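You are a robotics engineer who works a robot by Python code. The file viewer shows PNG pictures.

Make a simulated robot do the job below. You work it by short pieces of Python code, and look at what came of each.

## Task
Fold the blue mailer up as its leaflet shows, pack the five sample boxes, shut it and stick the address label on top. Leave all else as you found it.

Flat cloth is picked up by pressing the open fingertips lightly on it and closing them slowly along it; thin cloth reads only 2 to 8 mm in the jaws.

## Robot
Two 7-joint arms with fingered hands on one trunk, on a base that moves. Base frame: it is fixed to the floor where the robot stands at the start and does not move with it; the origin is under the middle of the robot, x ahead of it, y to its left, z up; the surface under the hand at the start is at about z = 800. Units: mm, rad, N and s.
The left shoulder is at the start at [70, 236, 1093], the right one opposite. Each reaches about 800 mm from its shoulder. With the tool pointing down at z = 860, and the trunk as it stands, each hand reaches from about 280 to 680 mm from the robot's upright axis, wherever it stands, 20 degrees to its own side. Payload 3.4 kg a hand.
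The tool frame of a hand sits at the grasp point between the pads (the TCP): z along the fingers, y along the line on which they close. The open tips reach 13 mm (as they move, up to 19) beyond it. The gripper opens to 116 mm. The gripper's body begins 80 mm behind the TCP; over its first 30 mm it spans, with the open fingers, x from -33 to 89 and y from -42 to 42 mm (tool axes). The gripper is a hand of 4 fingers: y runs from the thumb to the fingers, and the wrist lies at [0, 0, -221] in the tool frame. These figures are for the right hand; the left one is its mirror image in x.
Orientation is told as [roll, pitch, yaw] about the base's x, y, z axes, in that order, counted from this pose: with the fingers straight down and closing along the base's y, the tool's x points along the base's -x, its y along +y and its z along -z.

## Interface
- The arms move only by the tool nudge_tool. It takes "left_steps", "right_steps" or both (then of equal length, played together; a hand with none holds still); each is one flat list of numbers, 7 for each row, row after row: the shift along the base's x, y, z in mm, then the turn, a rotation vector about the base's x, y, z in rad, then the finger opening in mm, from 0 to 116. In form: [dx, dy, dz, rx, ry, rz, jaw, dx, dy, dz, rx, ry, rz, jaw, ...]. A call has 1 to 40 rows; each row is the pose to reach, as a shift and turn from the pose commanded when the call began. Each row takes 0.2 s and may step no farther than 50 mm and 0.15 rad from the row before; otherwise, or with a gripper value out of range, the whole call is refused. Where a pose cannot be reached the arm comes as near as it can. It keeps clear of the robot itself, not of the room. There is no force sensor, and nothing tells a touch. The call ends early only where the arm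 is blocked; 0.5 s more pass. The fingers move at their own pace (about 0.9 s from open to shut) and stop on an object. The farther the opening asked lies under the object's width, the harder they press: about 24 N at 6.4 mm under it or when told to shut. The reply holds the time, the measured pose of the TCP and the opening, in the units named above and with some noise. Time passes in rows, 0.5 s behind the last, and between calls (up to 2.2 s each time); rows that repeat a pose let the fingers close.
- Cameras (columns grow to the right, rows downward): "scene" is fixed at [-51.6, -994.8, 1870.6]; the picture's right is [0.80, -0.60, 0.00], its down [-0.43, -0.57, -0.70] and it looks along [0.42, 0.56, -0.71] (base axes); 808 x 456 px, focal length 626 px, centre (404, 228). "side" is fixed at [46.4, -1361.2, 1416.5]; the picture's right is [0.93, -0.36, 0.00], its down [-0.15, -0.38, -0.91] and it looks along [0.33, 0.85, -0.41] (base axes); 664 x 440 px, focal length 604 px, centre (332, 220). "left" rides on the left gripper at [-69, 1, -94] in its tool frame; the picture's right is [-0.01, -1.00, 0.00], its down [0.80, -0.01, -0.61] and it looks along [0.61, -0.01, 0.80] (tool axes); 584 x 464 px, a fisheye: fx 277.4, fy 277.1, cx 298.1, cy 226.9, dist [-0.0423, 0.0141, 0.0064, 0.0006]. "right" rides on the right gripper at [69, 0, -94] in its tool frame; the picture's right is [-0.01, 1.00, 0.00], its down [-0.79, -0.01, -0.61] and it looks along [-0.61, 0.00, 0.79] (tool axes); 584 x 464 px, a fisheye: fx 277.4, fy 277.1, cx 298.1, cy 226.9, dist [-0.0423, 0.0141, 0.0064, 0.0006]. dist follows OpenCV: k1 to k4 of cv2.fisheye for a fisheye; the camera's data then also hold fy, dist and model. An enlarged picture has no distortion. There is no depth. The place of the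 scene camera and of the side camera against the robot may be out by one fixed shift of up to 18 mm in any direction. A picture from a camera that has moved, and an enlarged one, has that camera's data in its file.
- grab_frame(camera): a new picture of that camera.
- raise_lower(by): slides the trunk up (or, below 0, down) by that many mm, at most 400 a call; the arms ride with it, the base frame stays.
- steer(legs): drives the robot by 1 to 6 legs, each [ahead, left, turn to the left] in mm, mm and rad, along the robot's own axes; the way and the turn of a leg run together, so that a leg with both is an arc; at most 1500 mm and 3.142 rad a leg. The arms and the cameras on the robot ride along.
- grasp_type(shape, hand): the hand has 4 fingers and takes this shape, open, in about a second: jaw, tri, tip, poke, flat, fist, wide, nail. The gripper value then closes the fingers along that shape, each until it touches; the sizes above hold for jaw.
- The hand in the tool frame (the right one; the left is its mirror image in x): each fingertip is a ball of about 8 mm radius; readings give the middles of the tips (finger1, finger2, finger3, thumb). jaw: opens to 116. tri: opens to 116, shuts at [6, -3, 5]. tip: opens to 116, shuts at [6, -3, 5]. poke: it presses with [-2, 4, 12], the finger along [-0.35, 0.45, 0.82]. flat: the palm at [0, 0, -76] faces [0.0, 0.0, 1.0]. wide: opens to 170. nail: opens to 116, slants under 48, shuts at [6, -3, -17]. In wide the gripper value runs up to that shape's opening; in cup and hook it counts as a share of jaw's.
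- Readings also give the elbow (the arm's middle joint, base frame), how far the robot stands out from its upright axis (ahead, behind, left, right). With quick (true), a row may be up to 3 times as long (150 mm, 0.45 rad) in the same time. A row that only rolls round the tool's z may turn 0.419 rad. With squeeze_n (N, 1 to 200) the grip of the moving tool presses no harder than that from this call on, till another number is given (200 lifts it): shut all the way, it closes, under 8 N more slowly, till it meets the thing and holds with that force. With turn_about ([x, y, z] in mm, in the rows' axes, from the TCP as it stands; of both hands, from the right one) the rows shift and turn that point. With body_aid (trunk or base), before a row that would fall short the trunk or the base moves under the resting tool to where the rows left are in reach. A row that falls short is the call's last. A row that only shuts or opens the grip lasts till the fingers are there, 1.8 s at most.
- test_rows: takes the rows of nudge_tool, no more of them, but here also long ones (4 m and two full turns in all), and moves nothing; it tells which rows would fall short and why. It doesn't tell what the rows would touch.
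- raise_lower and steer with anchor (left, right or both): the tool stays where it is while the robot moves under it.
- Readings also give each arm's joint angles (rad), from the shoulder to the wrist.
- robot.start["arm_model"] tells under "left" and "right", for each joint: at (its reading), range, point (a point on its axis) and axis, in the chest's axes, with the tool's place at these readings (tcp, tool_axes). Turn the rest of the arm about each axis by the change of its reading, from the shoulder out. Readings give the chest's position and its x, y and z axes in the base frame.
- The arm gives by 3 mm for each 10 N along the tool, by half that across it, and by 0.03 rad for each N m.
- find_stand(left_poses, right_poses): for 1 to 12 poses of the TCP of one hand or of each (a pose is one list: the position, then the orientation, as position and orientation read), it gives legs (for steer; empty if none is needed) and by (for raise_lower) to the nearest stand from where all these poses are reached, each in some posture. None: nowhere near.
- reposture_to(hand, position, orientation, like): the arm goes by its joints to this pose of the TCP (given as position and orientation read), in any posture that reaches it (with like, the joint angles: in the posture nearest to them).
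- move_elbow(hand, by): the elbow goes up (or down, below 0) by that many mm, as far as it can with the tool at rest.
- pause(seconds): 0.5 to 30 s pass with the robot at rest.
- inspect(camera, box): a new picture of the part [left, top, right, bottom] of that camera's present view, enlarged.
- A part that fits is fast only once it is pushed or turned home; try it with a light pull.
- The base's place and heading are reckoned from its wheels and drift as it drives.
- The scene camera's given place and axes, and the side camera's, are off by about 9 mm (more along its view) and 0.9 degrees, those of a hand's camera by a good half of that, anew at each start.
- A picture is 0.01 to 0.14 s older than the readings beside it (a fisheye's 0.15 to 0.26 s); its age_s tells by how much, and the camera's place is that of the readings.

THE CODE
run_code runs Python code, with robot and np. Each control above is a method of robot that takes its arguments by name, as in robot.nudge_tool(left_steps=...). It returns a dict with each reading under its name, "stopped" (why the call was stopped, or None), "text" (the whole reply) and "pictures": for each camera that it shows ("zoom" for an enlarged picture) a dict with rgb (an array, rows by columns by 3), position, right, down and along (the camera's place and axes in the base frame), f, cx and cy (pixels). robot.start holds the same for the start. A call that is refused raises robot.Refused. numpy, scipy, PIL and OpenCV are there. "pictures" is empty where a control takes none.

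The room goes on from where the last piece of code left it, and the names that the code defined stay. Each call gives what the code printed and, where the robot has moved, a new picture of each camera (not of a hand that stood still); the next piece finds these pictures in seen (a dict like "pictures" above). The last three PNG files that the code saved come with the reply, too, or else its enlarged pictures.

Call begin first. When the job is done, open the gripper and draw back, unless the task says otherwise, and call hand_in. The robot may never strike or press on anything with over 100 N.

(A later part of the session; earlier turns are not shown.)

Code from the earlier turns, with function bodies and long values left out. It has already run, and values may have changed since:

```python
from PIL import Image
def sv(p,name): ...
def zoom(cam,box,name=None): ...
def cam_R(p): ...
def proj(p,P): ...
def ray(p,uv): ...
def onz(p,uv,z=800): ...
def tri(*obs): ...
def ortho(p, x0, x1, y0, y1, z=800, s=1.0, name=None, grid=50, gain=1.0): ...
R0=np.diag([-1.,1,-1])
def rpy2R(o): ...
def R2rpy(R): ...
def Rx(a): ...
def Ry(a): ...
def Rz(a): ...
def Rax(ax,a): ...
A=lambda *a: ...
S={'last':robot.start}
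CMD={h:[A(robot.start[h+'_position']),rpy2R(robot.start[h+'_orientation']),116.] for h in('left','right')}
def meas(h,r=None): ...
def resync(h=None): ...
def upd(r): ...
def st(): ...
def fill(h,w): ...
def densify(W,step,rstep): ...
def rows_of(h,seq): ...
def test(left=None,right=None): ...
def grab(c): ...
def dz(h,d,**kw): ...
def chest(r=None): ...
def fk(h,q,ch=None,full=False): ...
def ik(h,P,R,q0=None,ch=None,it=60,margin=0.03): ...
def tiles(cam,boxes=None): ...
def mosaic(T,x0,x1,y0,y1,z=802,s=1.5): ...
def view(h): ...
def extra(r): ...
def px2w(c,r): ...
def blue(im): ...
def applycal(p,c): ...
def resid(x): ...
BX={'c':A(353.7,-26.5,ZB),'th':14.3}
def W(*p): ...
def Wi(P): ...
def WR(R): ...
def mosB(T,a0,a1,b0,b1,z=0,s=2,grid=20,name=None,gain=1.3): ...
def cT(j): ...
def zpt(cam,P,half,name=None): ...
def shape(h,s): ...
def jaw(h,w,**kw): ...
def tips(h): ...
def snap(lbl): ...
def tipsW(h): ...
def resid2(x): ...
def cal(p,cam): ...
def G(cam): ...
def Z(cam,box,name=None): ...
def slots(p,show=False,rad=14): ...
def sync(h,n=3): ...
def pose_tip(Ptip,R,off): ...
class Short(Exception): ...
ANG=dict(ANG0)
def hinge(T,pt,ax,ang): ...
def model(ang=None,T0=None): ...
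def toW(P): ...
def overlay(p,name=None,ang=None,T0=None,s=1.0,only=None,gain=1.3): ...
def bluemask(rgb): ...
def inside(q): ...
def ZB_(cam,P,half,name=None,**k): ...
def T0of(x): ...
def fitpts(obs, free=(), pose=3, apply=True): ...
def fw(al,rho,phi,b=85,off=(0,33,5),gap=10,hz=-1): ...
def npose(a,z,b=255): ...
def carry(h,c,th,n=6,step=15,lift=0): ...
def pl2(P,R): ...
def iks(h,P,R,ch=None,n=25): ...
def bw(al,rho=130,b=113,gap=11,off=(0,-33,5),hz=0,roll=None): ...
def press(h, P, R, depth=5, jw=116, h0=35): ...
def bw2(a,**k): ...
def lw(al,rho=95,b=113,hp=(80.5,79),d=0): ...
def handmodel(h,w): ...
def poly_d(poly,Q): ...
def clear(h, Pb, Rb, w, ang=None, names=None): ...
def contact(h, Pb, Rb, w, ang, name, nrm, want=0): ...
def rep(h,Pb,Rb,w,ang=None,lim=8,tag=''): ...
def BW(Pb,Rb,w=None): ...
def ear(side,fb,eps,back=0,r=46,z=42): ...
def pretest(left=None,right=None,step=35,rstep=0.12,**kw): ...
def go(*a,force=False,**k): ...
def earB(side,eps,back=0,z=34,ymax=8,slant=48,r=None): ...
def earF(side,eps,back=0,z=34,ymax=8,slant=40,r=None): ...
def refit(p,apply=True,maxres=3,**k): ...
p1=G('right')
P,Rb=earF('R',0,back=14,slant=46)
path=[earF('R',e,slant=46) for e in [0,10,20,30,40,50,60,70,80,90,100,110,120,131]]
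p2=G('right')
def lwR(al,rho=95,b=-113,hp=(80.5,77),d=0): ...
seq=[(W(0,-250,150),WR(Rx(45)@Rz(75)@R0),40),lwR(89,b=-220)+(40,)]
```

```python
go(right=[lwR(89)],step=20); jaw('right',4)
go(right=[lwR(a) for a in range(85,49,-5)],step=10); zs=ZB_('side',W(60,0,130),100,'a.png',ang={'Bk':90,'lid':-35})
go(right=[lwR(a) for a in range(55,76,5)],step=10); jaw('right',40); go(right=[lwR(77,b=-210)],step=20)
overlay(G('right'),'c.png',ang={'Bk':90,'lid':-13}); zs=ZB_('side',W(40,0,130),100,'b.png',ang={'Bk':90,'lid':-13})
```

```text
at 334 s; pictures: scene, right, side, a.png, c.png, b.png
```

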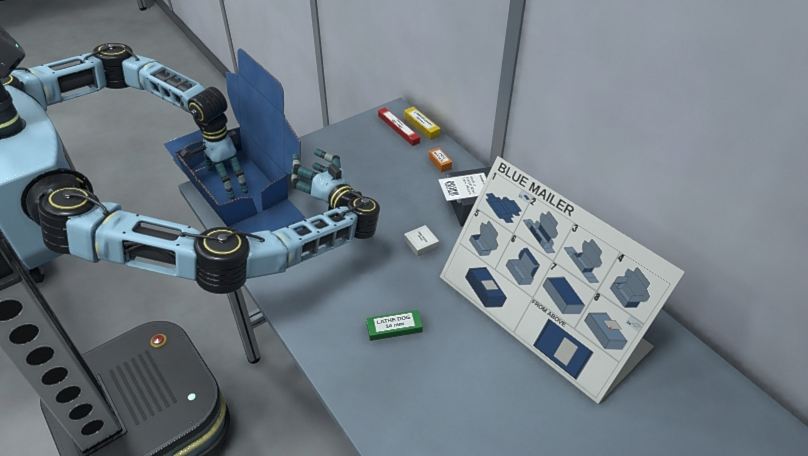

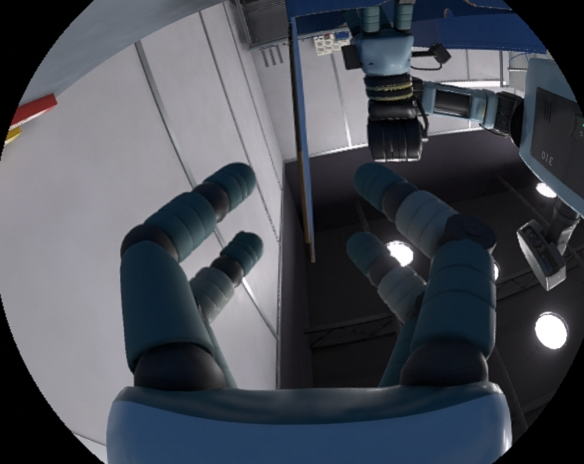

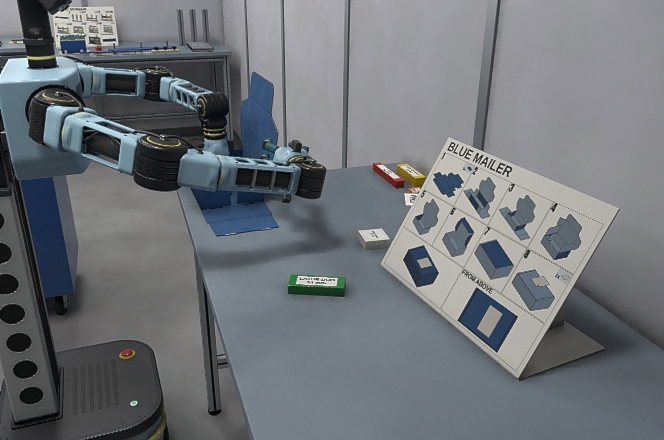

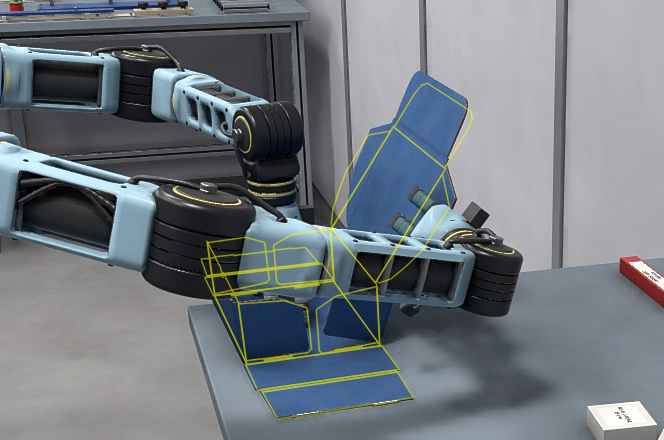

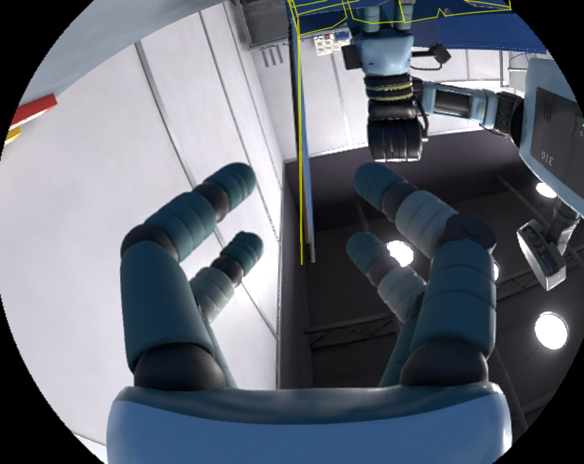

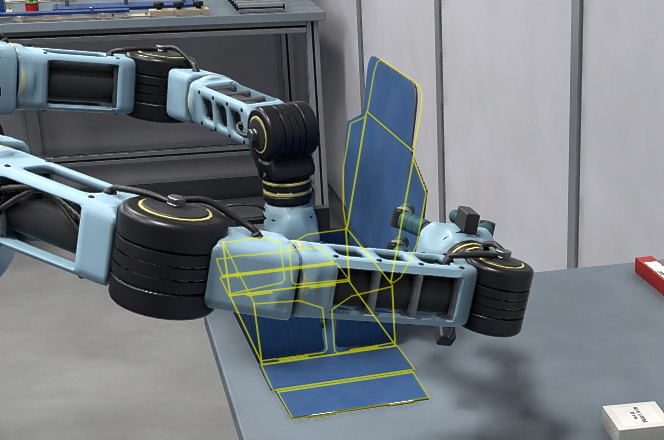

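```python
ANG.update(Bk=86,lid=-5)
go(right=[(W(0,-250,150),WR(Rx(45)@Rz(75)@R0),90)],left=[(W(-12,25,135),)])
go(left=[(W(-10,300,140),WR(Rx(-30)@Rz(180)@R0),116)],right=[(W(-5,-65,135),WR(Rz(90)@R0),96)]); sync('right',2); sync('left',2); refit(G('right'))
go(right=[(W(0,-65,135),WR(Rz(90)@R0),96)]); press('right',(0,-65,0),Rz(90)@R0,7,jw=96); pr=G('right'); refit(pr); overlay(pr,'a.png')
def sidepose(s,I,phi,w,a=0):
    Rb=Rx(-s*phi)@(Rz(180) if s>0 else np.eye(3))@R0
    ph=np.radians(phi); out=A(0,s*np.cos(ph),-np.sin(ph)); zt=A(0,-s*np.sin(ph),-np.cos(ph))
    return A(a,s*I[0],I[1])+out*(w/2+8)-4.6*zt,Rb,w
def twotips(s,I,B,a=0):
    d=A(B)-A(I); return sidepose(s,I,np.degrees(np.arctan2(-d[1],d[0])),min(116,np.linalg.norm(d)-16),a)
def arcA(al,rho): e=np.radians(al); return A(126,-1.5)+rho*A(np.cos(e),np.sin(e))+9.5*A(np.sin(e),-np.cos(e))
def arcB(th,rho):
    e=np.radians(th); be=np.radians(90+(th-90)/2); H=A(126,77)+6.5*A(np.cos(be),np.sin(be))
    return H+rho*A(np.cos(e),np.sin(e))+9.5*A(np.sin(e),-np.cos(e))
def sang(n,th): return {'s'+n:90,'b'+n:(th-90)/2,'i'+n:(th-90)/2,'eF'+n:90,'eB'+n:90}
pathA=[sidepose(1,arcA(al,np.interp(al,[0,40,90],[150,142,138])),np.interp(al,[0,90],[55,22]),116) for al in range(-2,91,4)]
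def pathB(s): return [sidepose(s,arcB(th,57),np.interp(th,[100,140],[22,32]),np.interp(th,[100,140],[116,100])) for th in(100,110,120,130,140)]+\
   [twotips(s,arcB(th,57),(bb,zb)) for th,bb,zb in[(150,153,72),(160,143,68),(170,137,66),(180,136,63),(190,136,60),(200,136,56),(210,136,50),(220,136,44),(230,136,39),(240,136,35),(248,136,31)]]
for th,p in zip([100,110,120,130,140,150,160,170,180,190,200,210,220,230,240,248],pathB(1)):
    if th%20==0 or th>240: rep('left',*p,sang('L',th),tag=f'{th} w{p[2]:.0f}')
p0=sidepose(1,(312,-17),55,116)
print(pretest(left=[BW(*sidepose(1,(320,60),55,116)),BW(*p0)]+[BW(*p) for p in pathA+pathB(1)]))
```

```text
slots 4 shift [-1.8 -2. ] turn -0.08 res 1.8 BX [328.  201.3 802. ] -0.79
right pressed by 6.5
slots found 0 
100 w116 [  0. 188. 121.] {'iL': (-1.8, 'tip', [19.0, 267.0])}
120 w108 [  0. 161. 113.] {'iL': (-2.3, 'tip', [19.0, 267.0])}
140 w100 [  0. 137. 100.] {'iL': (-2.6, 'tip', [19.0, 267.0])}
160 w67 [  0. 110.  93.] {'sL': (6.0, 'tip'), 'iL': (-2.9, 'tip', [19.0, 267.0])}
180 w61 [  0. 102.  81.] {'eFL': (2.5, 'tip'), 'eBL': (2.5, 'tip'), 'sL': (-1.0, 'tip', [19.0, 189.0]), 'iL': (-3.0, 'tip', [19.0, 268.0])}
200 w58 [  0. 101.  68.] {'eFL': (2.5, 'tip'), 'eBL': (2.5, 'tip'), 'sL': (-1.0, 'tip', [19.0, 182.0]), 'iL': (-2.9, 'tip', [19.0, 269.0])}
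220 w50 [  0. 104.  52.] {'eFL': (2.5, 'tip'), 'eBL': (2.5, 'tip'), 'sL': (-1.0, 'tip', [19.0, 170.0]), 'iL': (-2.6, 'tip', [19.0, 269.0])}
240 w37 [  0. 109.  39.] {'eFL': (2.5, 'tip'), 'eBL': (2.5, 'tip'), 'sL': (-1.0, 'tip', [19.0, 161.0]), 'iL': (-2.2, 'tip', [19.0, 269.0])}
248 w31 [  0. 113.  35.] {'eFL': (2.5, 'tip'), 'eBL': (2.5, 'tip'), 'sL': (-1.0, 'tip', [19.0, 157.0]), 'iL': (-2.1, 'tip', [19.0, 269.0])}
([], 40)
at 345 s; pictures: scene, right, left, side, a.png
```

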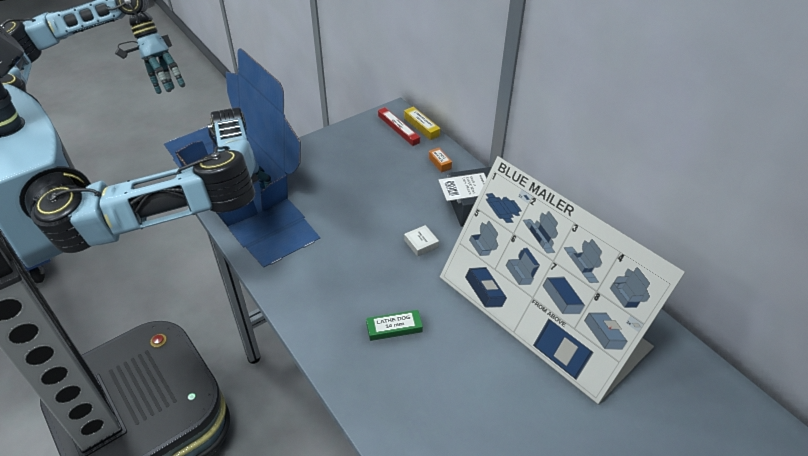

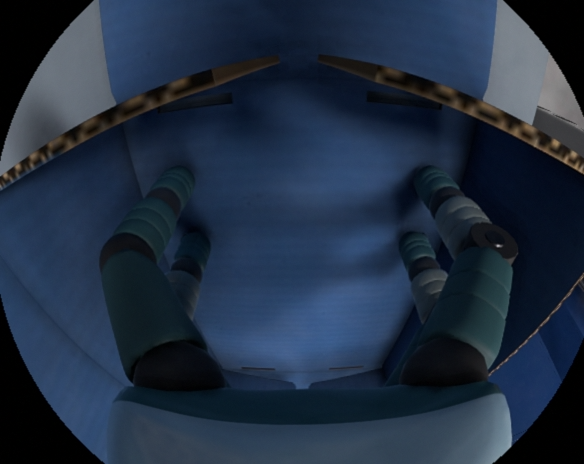

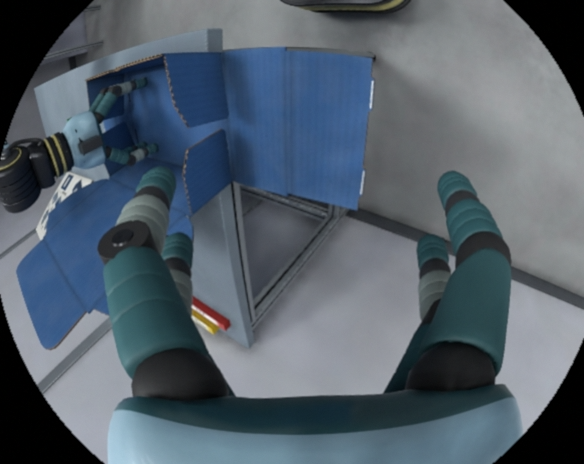

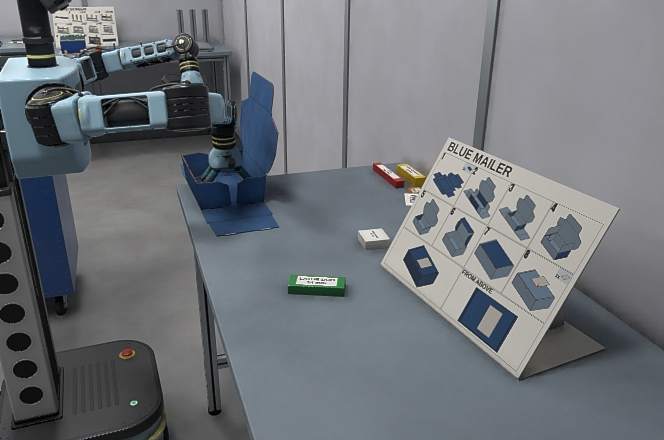

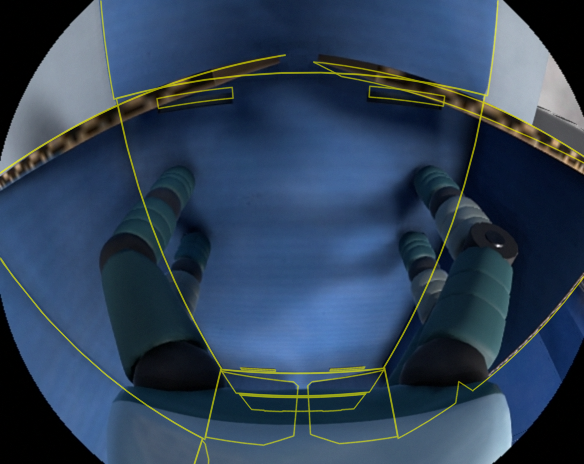

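```python
def hinge(T,pt,ax,ang):
    pt=A(pt)+A(0,0,-1.5); R=Rax(ax,ang); M_=np.eye(4); M_[:3,:3]=R; M_[:3,3]=pt-R@pt; return T@M_
go(left=[BW(*sidepose(1,(320,60),55,116))]); go(left=[BW(*sidepose(1,(312,-24),55,116))],step=20); p1=G('left')
go(left=[BW(*sidepose(1,(284,-24),55,116))],step=10)
go(left=[BW(*p) for p in pathA[:13]],step=14); p2=G('left')
Image.fromarray(np.hstack([overlay(p1),overlay(p2,ang={'sL':42,'bL':5,'iL':5})])).save('a.png')
```

```text
at 353 s; pictures: scene, left, side, a.png
```

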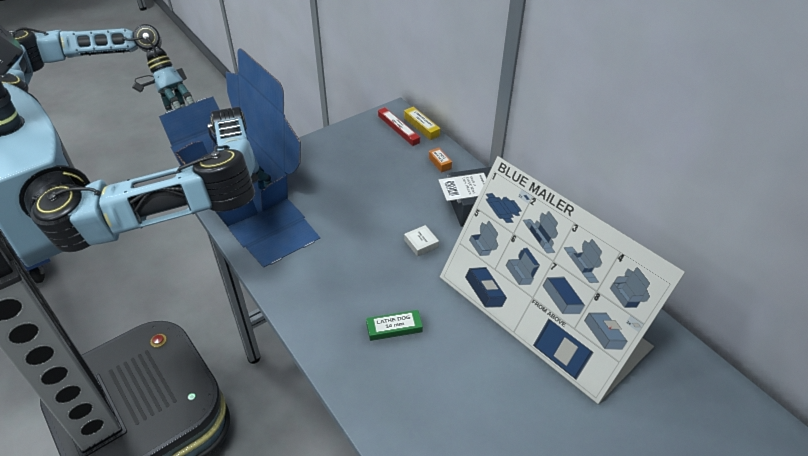

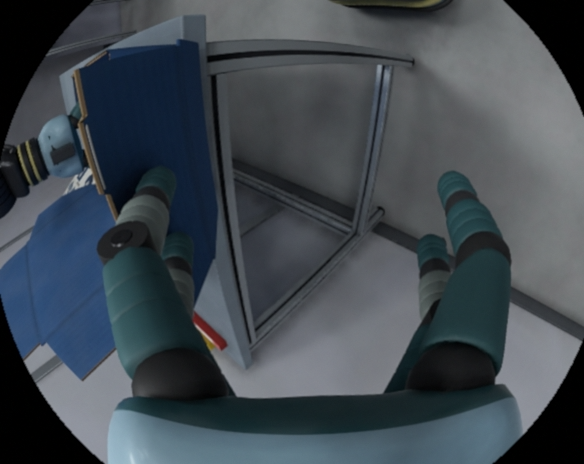

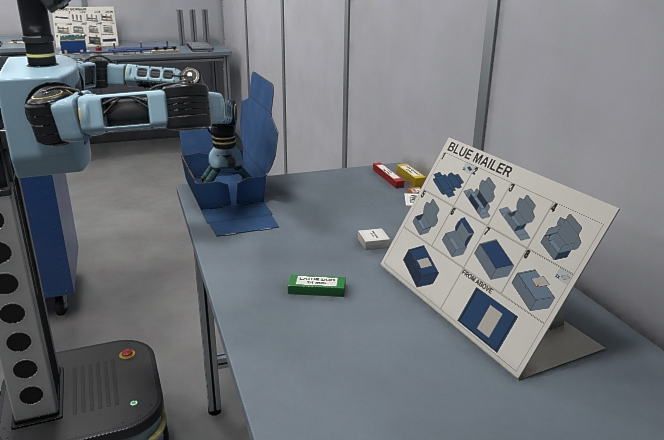

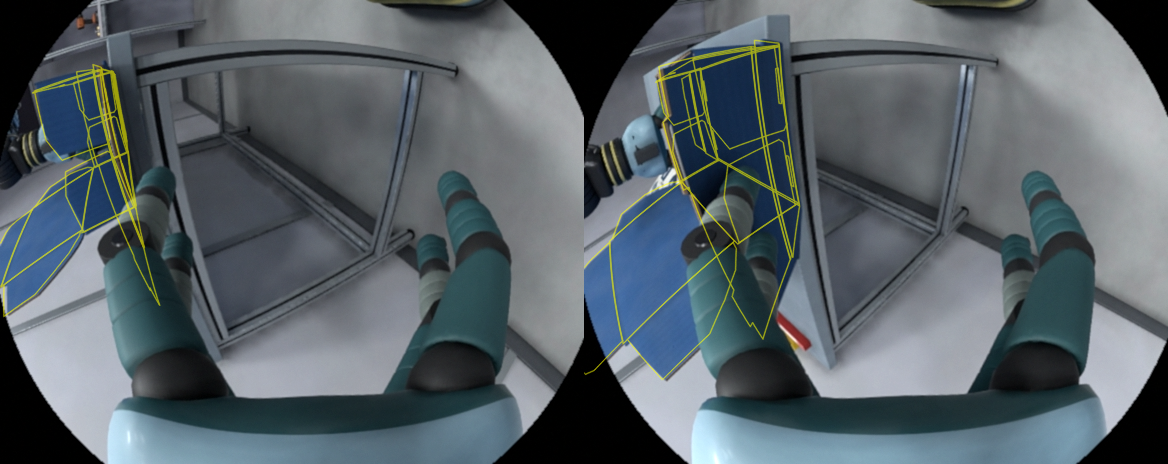

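```python
pB=pathB(1)
go(left=[BW(*p) for p in pathA[13:]+pB[:4]],step=12); st()
Image.fromarray(np.hstack([overlay(G('left'),ang=sang('L',130)),overlay(G('right'),ang=sang('L',130))])).save('a.png')
ZB_('scene',W(0,120,80),45,'b.png',ang=sang('L',130),only=['sL','iL','eFL','eBL'])
```

```text
left [328.9 346.4 909. ] rpy [ 29.6   0.3 179.3] w 102.4 err [-1.2 -3.8 -0.3] [-0.1 -0.3  0.1] q [ 1.31  1.02 -1.23  1.91 -1.32  1.34  2.4 ] elb [ 116.  665. 1057.]
right [326.9 135.4 816.4] rpy [ 0.2  0.1 89.4] w 93.8 err [-0.3 -0.9  8.4] [-0.1  0.2  0.2] q [ 1.71  0.49 -1.9   1.75 -1.49  1.29  1.24] elb [ 204. -131. 1115.]
t 357.3 base [-120.7, 206.7, -0.004] chest z 1091.2 stopped None
at 357 s; pictures: scene, left, side, a.png, b.png
```

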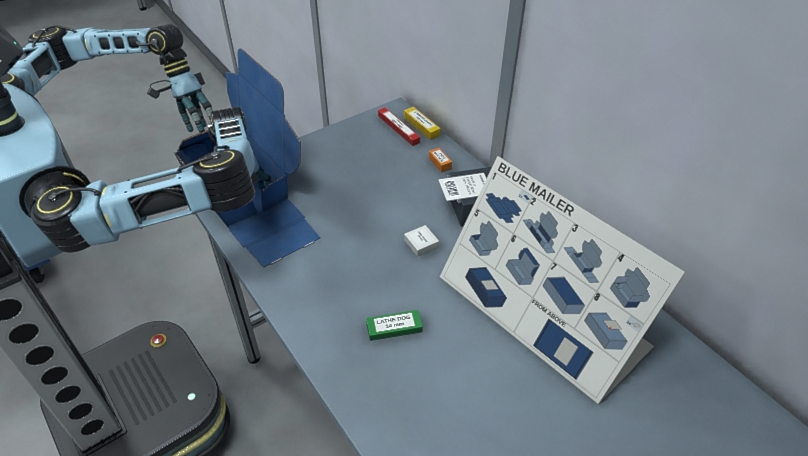

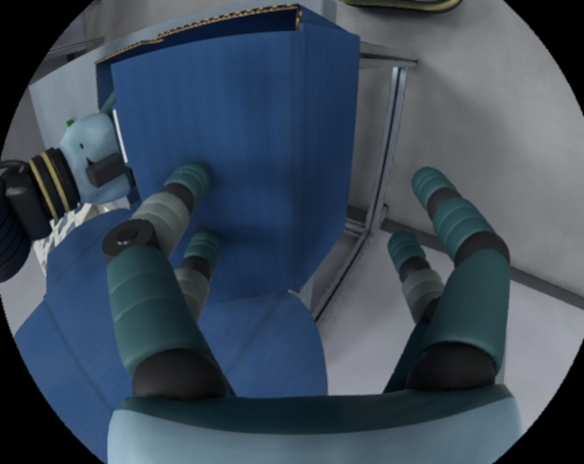

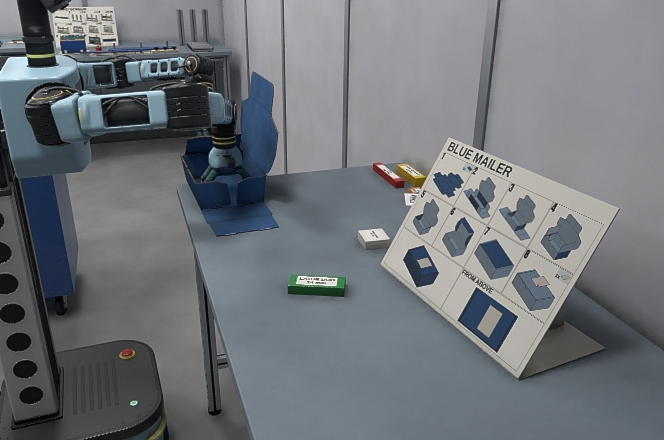

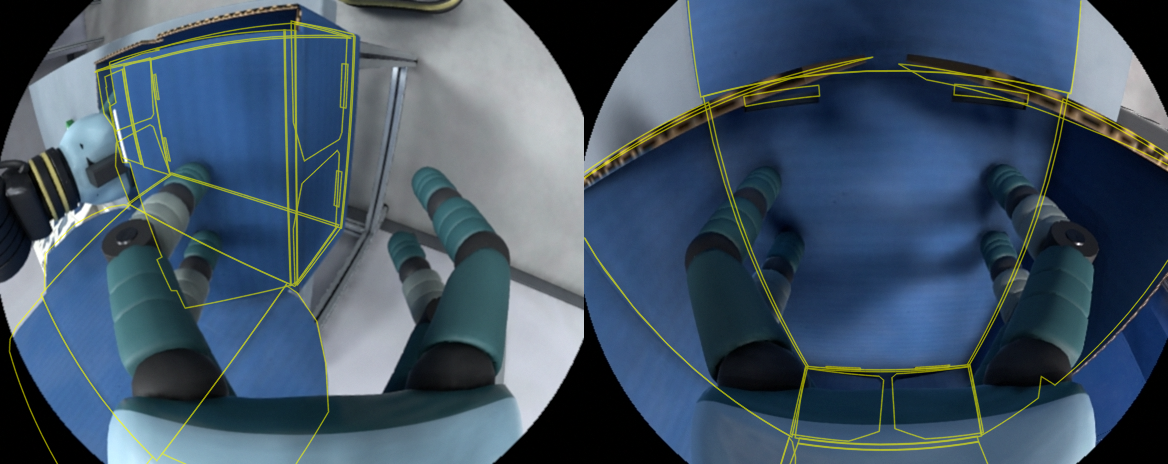

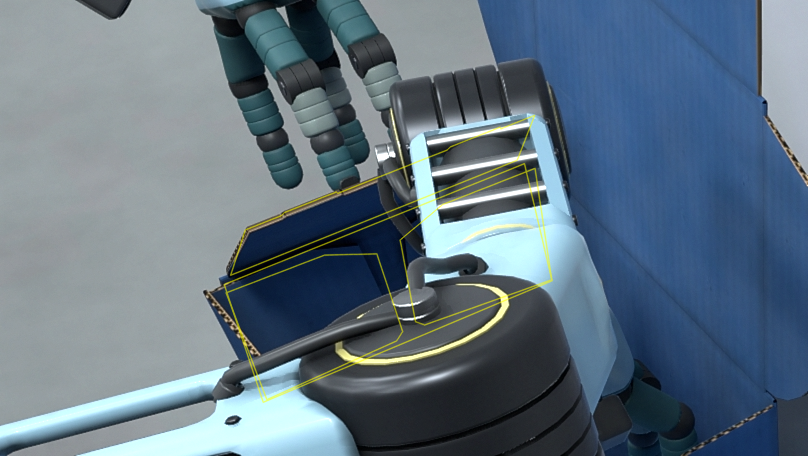

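```python
z1=Z('left',[230,0,400,130]); overlay(z1,'a.png',ang=sang('L',130),s=1.3)
z2=Z('right',[200,340,400,410]); overlay(z2,'b.png',ang=sang('L',130),s=1.3,gain=2)
```

```text
at 357 s; pictures: a.png, b.png
```

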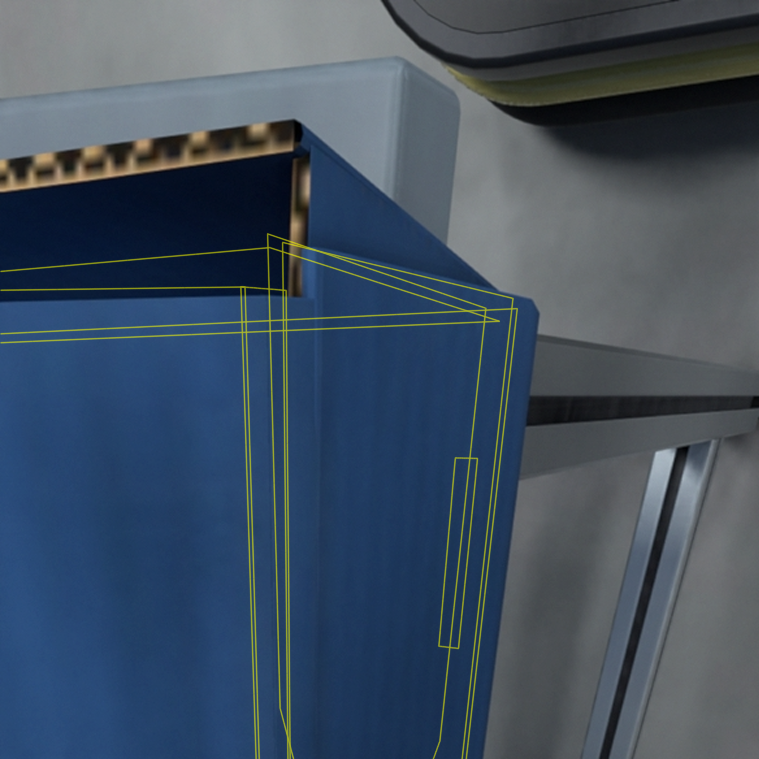

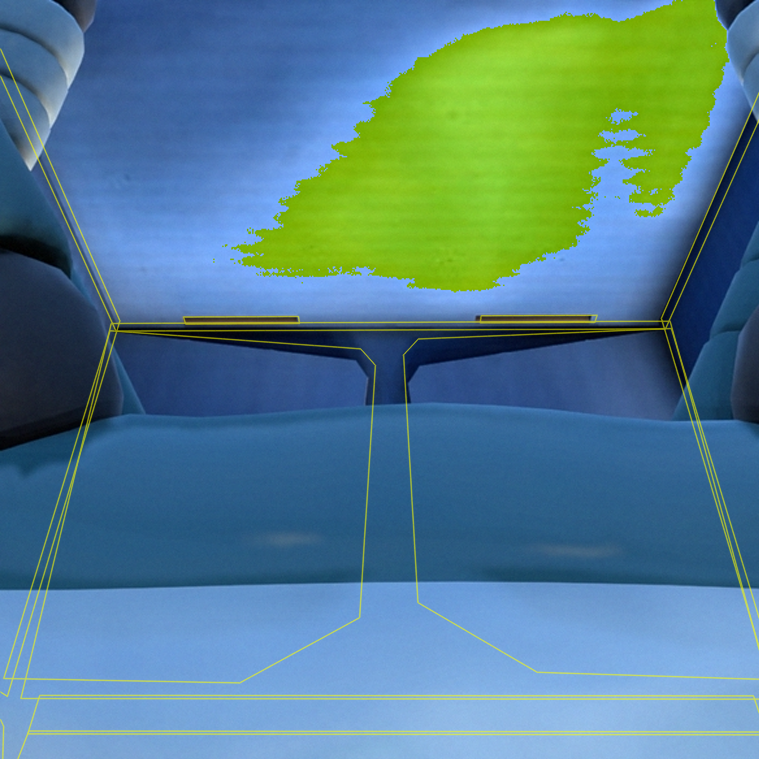

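```python
_ov=overlay
def overlay(p,name=None,gain=1.3,**k): return _ov(p,name,gain=float(gain),**k)
sync('left',2); BX['c']=W(0,1,0); ANG.update(F=83,Bk=84)
go(left=[BW(*p) for p in pB[4:12]],step=8,squeeze_n=25); st(); print(tips('left'))
Image.fromarray(np.hstack([overlay(G('left'),ang=sang('L',210)),overlay(G('right'),ang=sang('L',210))])).save('a.png')
```

```text
left [329.4 302.9 861.2] rpy [  8.3  -0.3 179.4] w 55.8 err [-0.1 -1.2 -0.3] [-0.2  0.3  0.2] q [ 1.41  0.69 -1.42  1.83 -1.61  1.52  2.69] elb [ 176.  600. 1062.]
right [326.8 135.3 816.4] rpy [ 0.2 -0.1 89.4] w 93.8 err [-0.4 -1.   8.4] [0.1 0.2 0.2] q [ 1.71  0.49 -1.9   1.75 -1.49  1.29  1.24] elb [ 204. -131. 1115.]
t 362.3 base [-120.6, 206.7, -0.004] chest z 1091.7 stopped None
[[-18.9  35.    4.5]
 [ 19.6  37.    4.7]
 [ 18.4 -36.3   5.3]
 [-18.5 -36.2   4. ]]
at 362 s; pictures: scene, left, side, a.png
```

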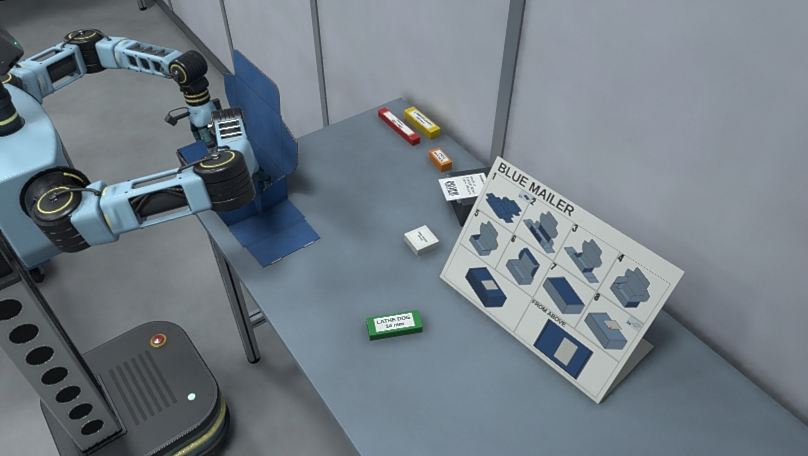

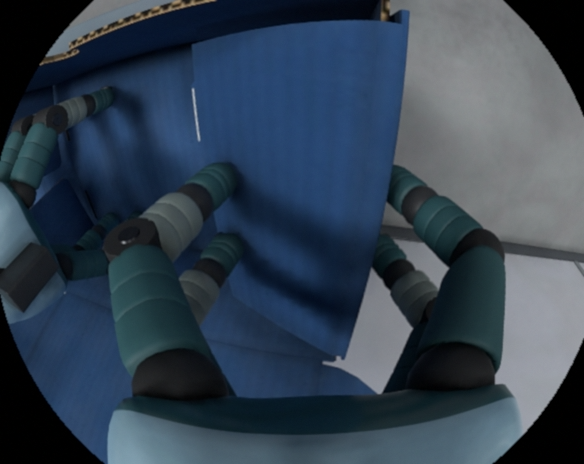

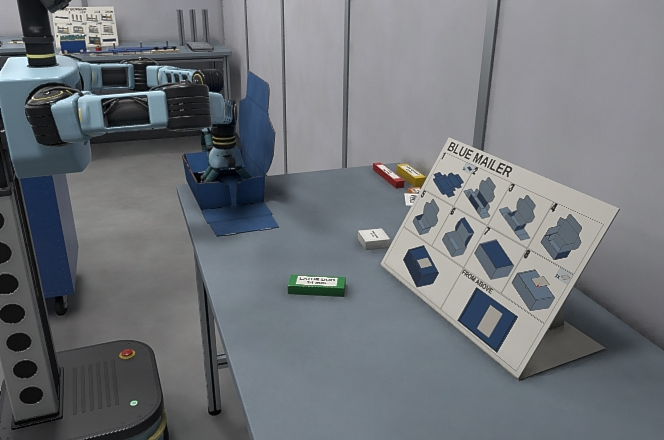

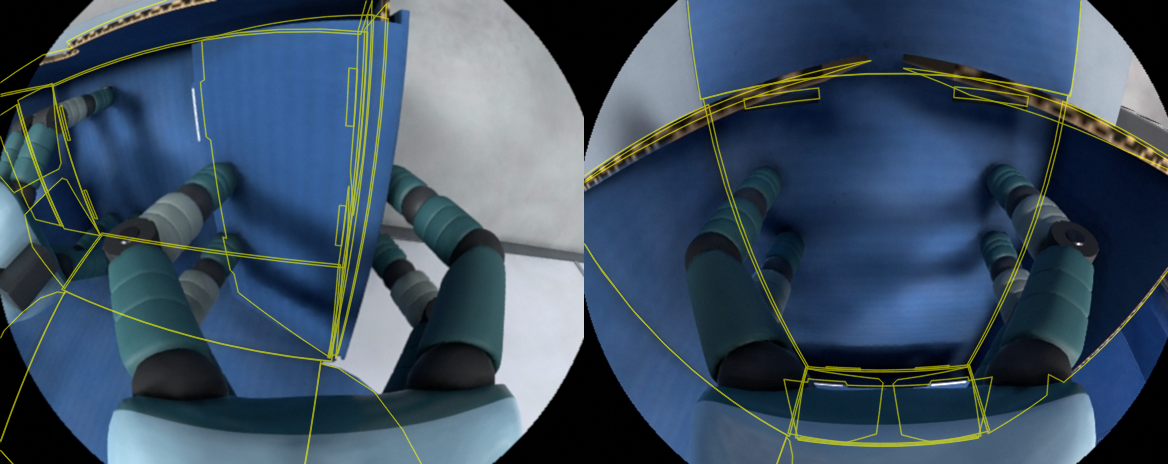

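```python
go(left=[BW(*p) for p in pB[12:]],step=6); st(); print(tips('left'))
Image.fromarray(np.hstack([overlay(G('left'),ang=sang('L',248)),overlay(G('right'),ang=sang('L',248))])).save('a.png')
z2=Z('right',[215,330,385,410],'b.png')
```

```text
left [330.1 315.  835.9] rpy [ -2.4  -0.2 179.6] w 30.2 err [ 0.5  0.2 -0.7] [-0.1  0.2  0.4] q [ 1.47  0.6  -1.54  1.78 -1.68  1.6   2.75] elb [ 187.  575. 1064.]
right [326.8 135.3 816.4] rpy [ 0.2  0.1 89.4] w 93.6 err [-0.4 -1.   8.4] [-0.1  0.2  0.2] q [ 1.72  0.49 -1.9   1.75 -1.48  1.3   1.24] elb [ 200. -131. 1117.]
t 364.4 base [-120.7, 206.7, -0.004] chest z 1088.7 stopped None
[[-19.3  16.9   2.3]
 [ 19.2  17.8   2.6]
 [ 19.1 -19.6   3.9]
 [-18.9 -19.7   2.7]]
at 364 s; pictures: scene, left, side, a.png, b.png
```

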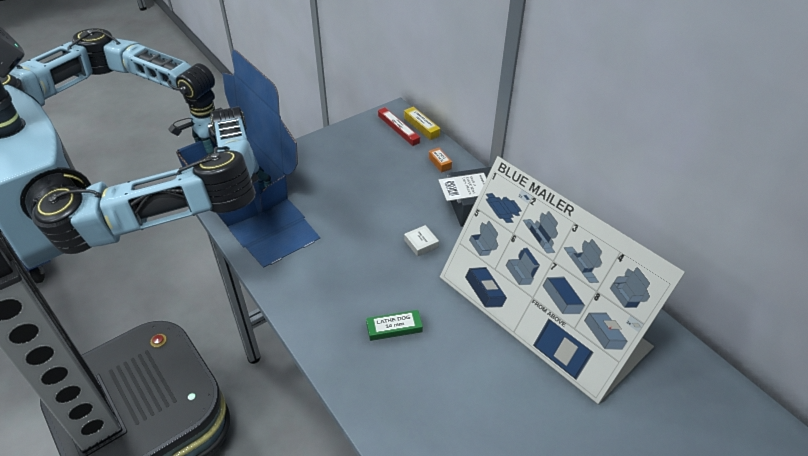

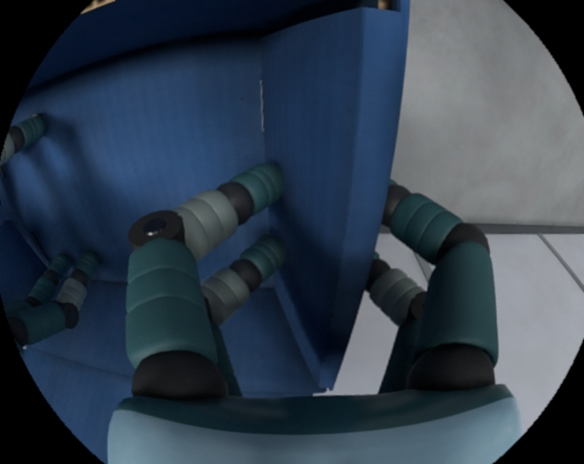

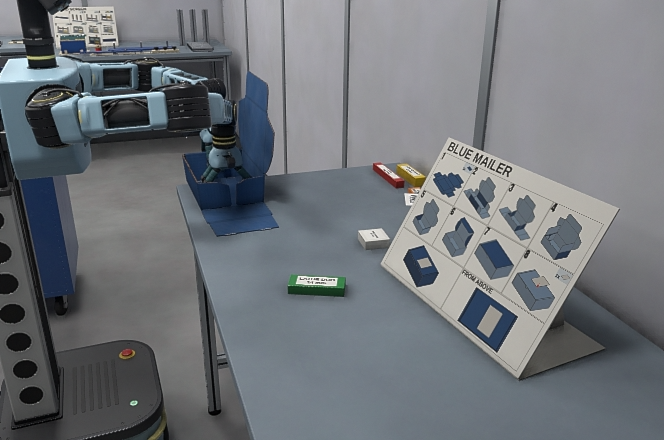

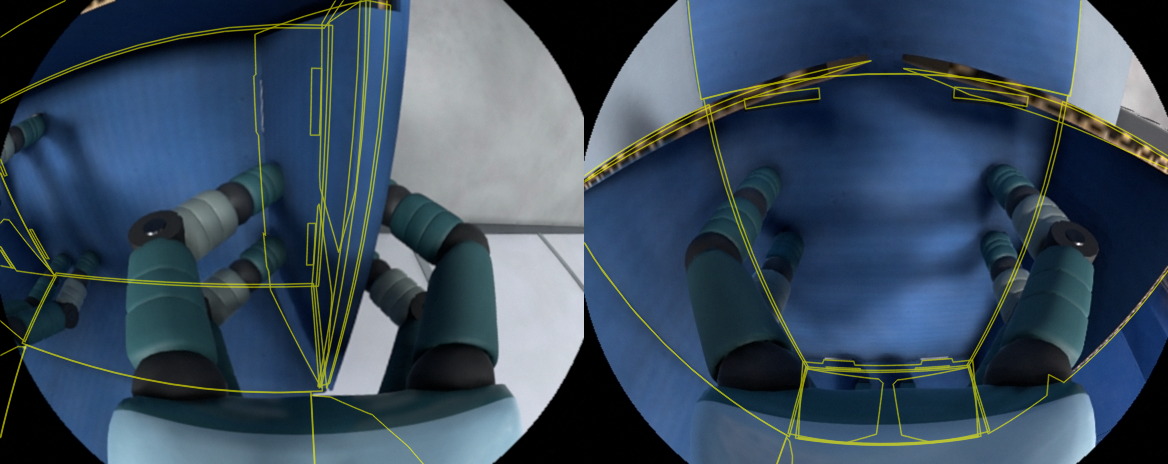

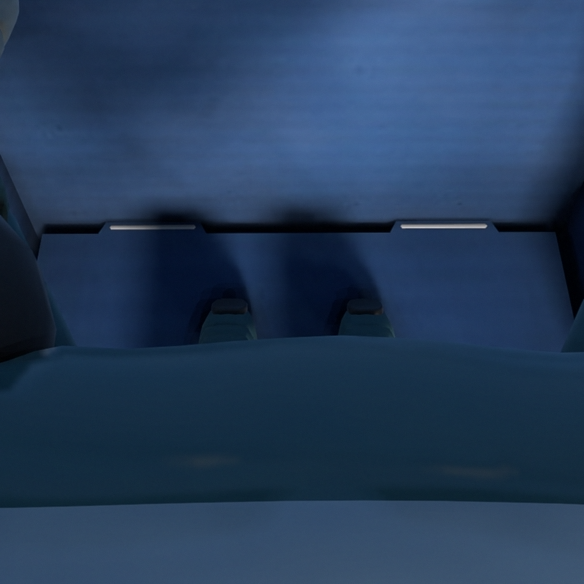

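```python
go(left=[BW(*twotips(1,(I,z),(136.5,z))) for I,z in[(95,29),(100,27),(105,25),(110,24)]],step=3); print(S['last']['left_width'],tips('left').tolist()); st()
p1=G('left'); z2=Z('right',[215,330,385,410],'b.png')
jaw('left',0); print(S['last']['left_width'],tips('left').tolist()); st(); p2=G('left')
Image.fromarray(np.hstack([overlay(p1,ang=sang('L',270),only=['iL','slot']),overlay(p2,ang=sang('L',270),only=['iL','slot'])])).save('a.png'); z2=Z('right',[215,330,385,410],'c.png')
```

```text
19.9 [[-18.7, 9.3, 1.0], [19.8, 8.6, 0.7], [19.1, -10.0, 1.4], [-18.7, -9.8, 0.8]]
left [330.2 323.7 832.7] rpy [ 1.000e-01 -1.000e-01  1.795e+02] w 19.9 err [ 0.4 -1.9  2.1] [-0.1  0.1  0.2] q [ 1.45  0.66 -1.53  1.82 -1.67  1.56  2.71] elb [ 181.  592. 1059.]
right [325.9 135.2 816.7] rpy [ 0.2 -0.1 89.5] w 93.9 err [-1.3 -1.1  8.7] [0.1 0.2 0.3] q [ 1.72  0.49 -1.9   1.75 -1.48  1.3   1.24] elb [ 203. -134. 1116.]
t 366.4 base [-120.6, 206.7, -0.004] chest z 1088.0 stopped None
19.9 [[-18.7, 9.3, 1.0], [19.8, 8.6, 0.7], [19.1, -10.0, 1.4], [-18.7, -9.8, 0.8]]
left [330.2 323.7 832.7] rpy [1.000e-01 1.000e-01 1.795e+02] w 19.9 err [ 0.4 -1.9  2.1] [-0.1 -0.1  0.2] q [ 1.45  0.66 -1.53  1.82 -1.67  1.56  2.71] elb [ 180.  593. 1062.]
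right [326.  135.2 816.7] rpy [ 0.2 -0.1 89.5] w 93.9 err [-1.2 -1.1  8.7] [0.1 0.2 0.3] q [ 1.72  0.49 -1.89  1.75 -1.48  1.3   1.24] elb [ 203. -136. 1114.]
t 367.0 base [-120.6, 206.7, -0.004] chest z 1088.0 stopped None
at 367 s; pictures: scene, left, side, b.png, a.png, c.png
```

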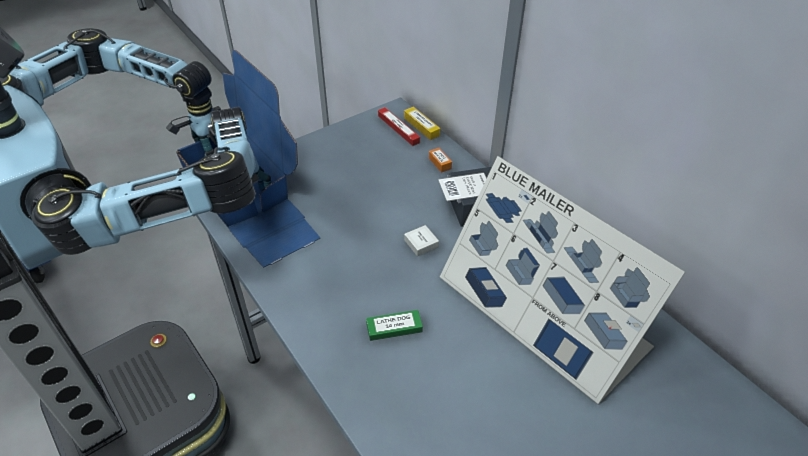

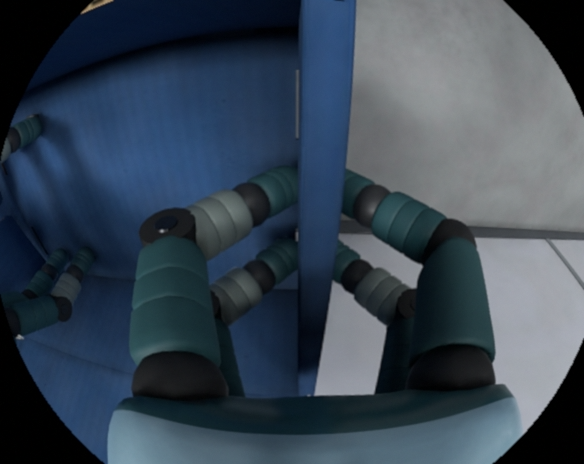

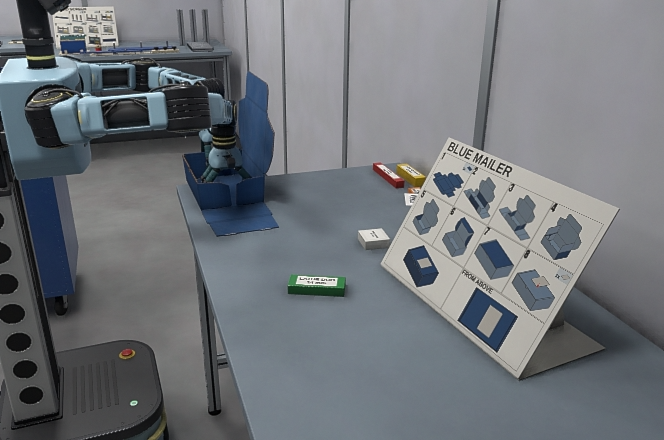

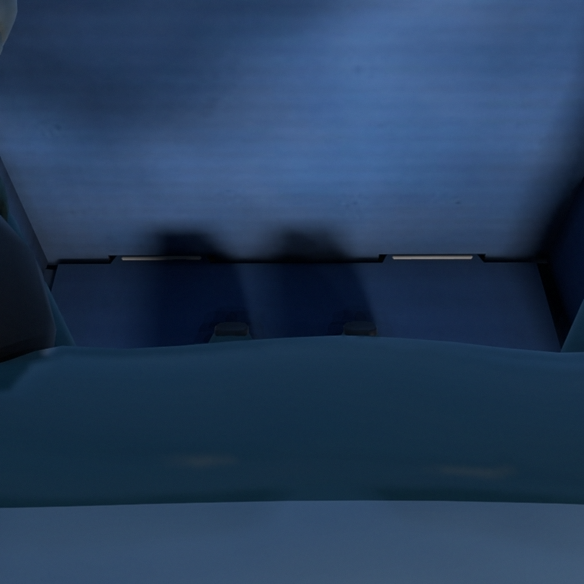

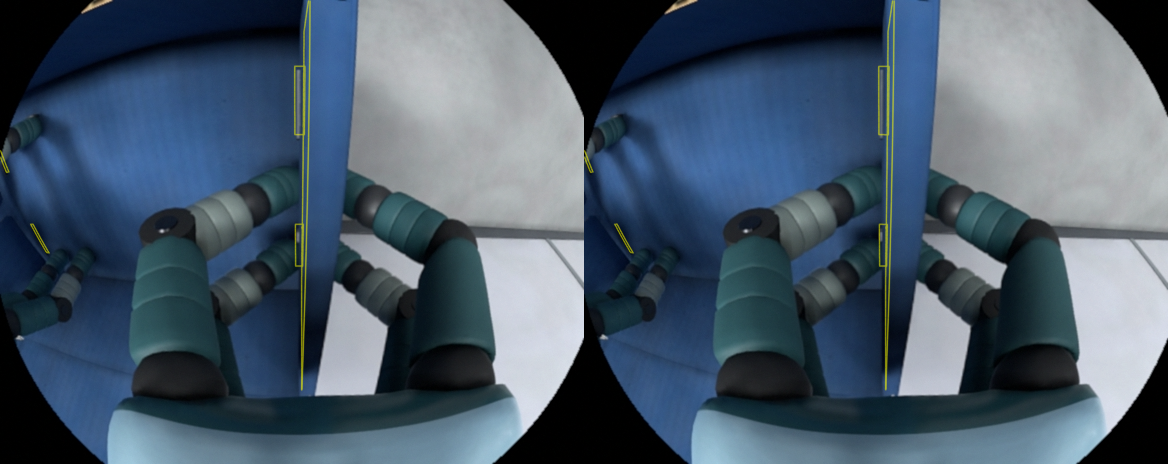

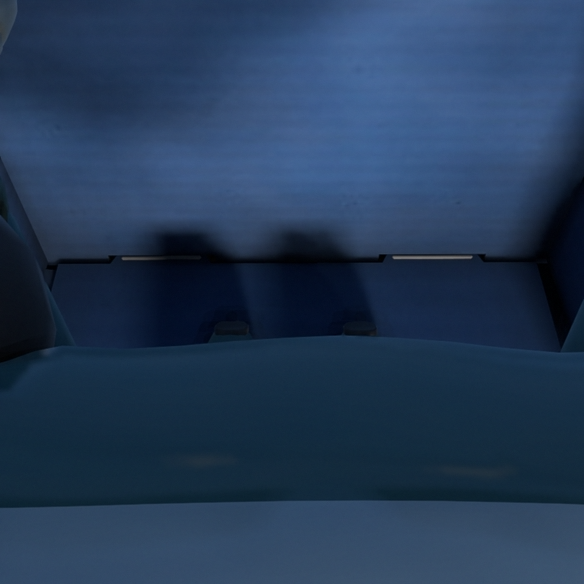

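```python
z1=Z('left',[255,55,345,145]); overlay(z1,'a.png',only=['slot'],gain=1.8)
z2=Z('right',[315,345,385,395]); overlay(z2,'b.png',only=['slot'],gain=1.8)
```

```text
at 367 s; pictures: a.png, b.png
```

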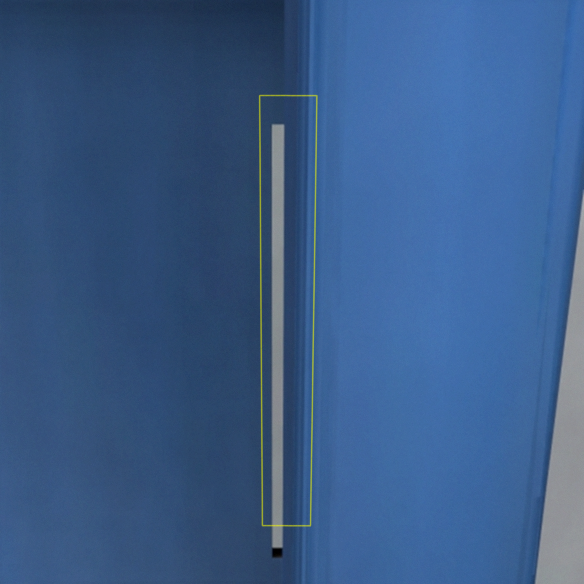

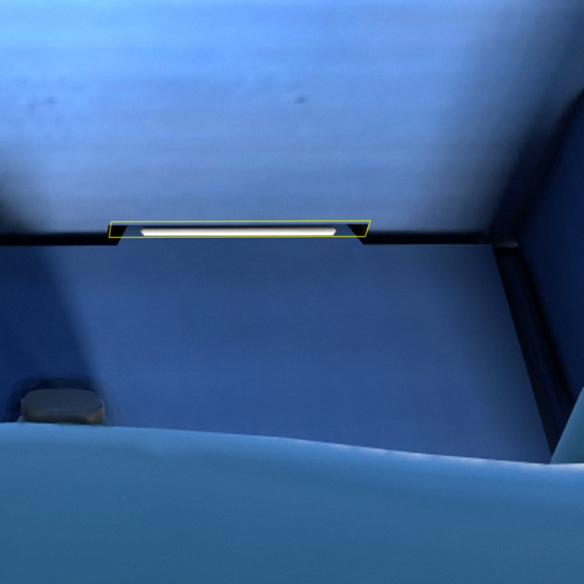

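```python
for dzI in(2,4):
    P_,R_,w_=twotips(1,(113,24-dzI),(134,24)); go(left=[BW(P_,R_,0)],step=2,rstep=0.03); print(np.round(meas('left')[0]-CMD['left'][0],1),tips('left').tolist())
    z2=Z('right',[315,345,385,395]); overlay(z2,'ab'[dzI//2-1]+'.png',only=['slot'],gain=1.8)
```

```text
[ 0.4 -2.1  2.9] [[-18.8, 8.8, -0.7], [19.8, 8.6, 0.7], [19.3, -10.5, 1.4], [-19.3, -9.3, 0.7]]
[ 0.6 -2.5  4. ] [[-19.3, 7.4, 0.4], [19.6, 8.4, -0.4], [18.8, -10.8, 2.3], [-18.9, -10.5, 1.3]]
at 370 s; pictures: scene, left, side, a.png, b.png
```

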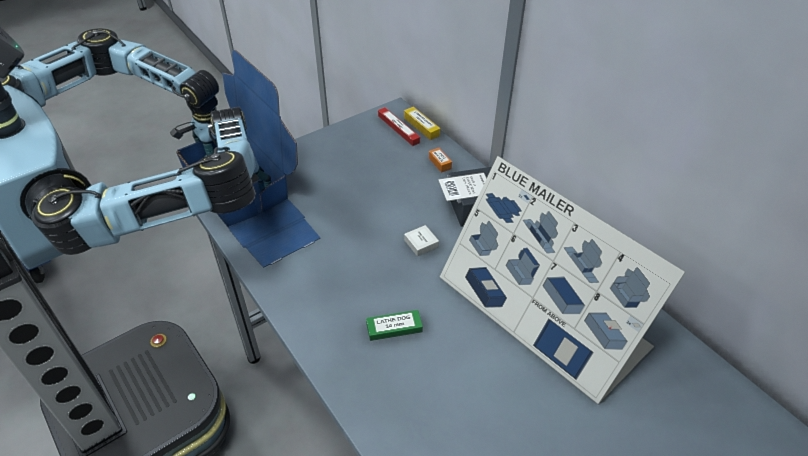

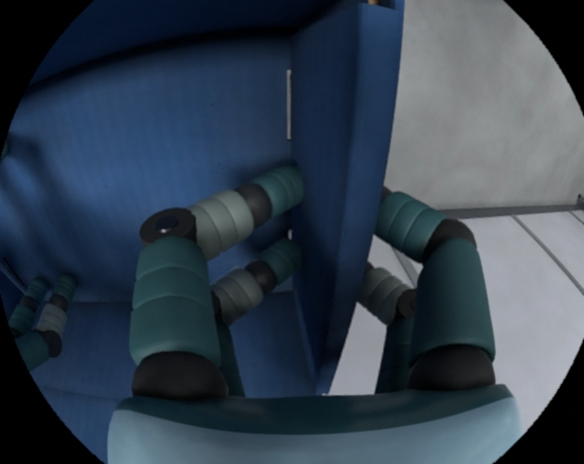

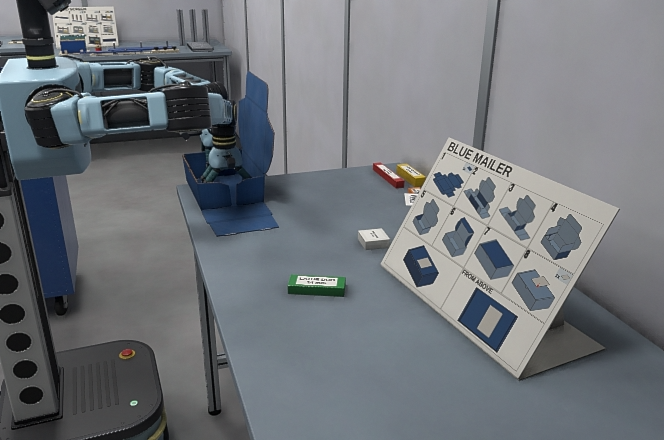

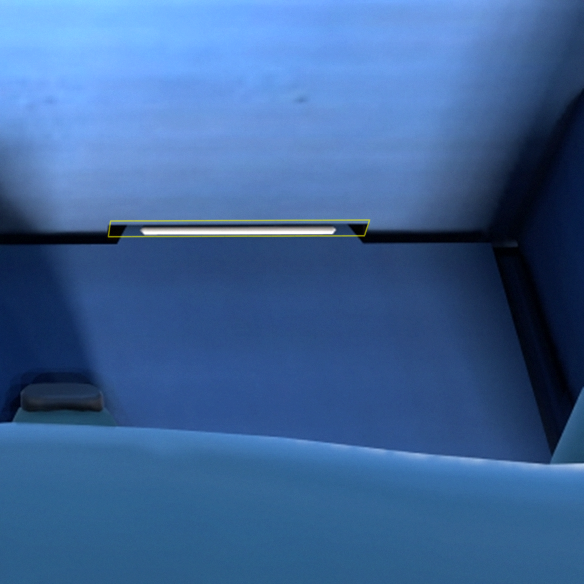

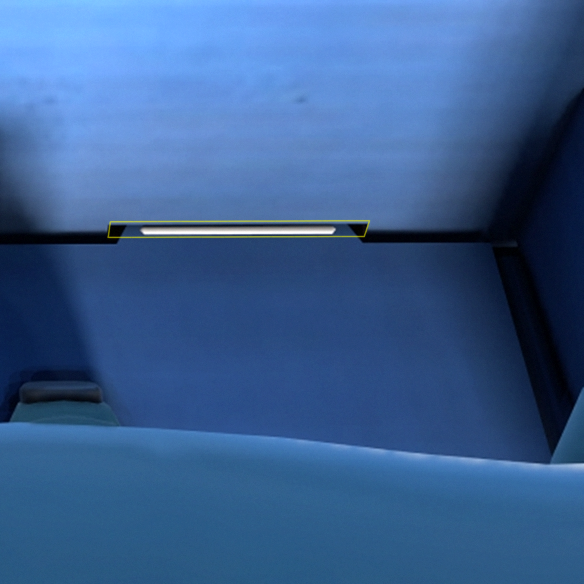

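```python
P_,R_,w_=twotips(1,(112,25),(133,25)); go(left=[BW(P_,R_,0)],step=2,rstep=0.03)
go(left=[(None,None,w) for w in(10,14,18,22,26,30,34,40)]); upd(robot.pause(seconds=1)); print(S['last']['left_width'],tips('left').tolist())
z2=Z('right',[315,345,385,395]); overlay(z2,'a.png',only=['slot'],gain=1.8); z2=Z('right',[215,330,385,410],'b.png')
```

```text
39.5 [[-18.6, 28.5, 5.3], [19.0, 27.8, 4.4], [19.3, -27.3, 5.5], [-18.5, -27.9, 5.2]]
at 375 s; pictures: scene, left, side, a.png, b.png
```

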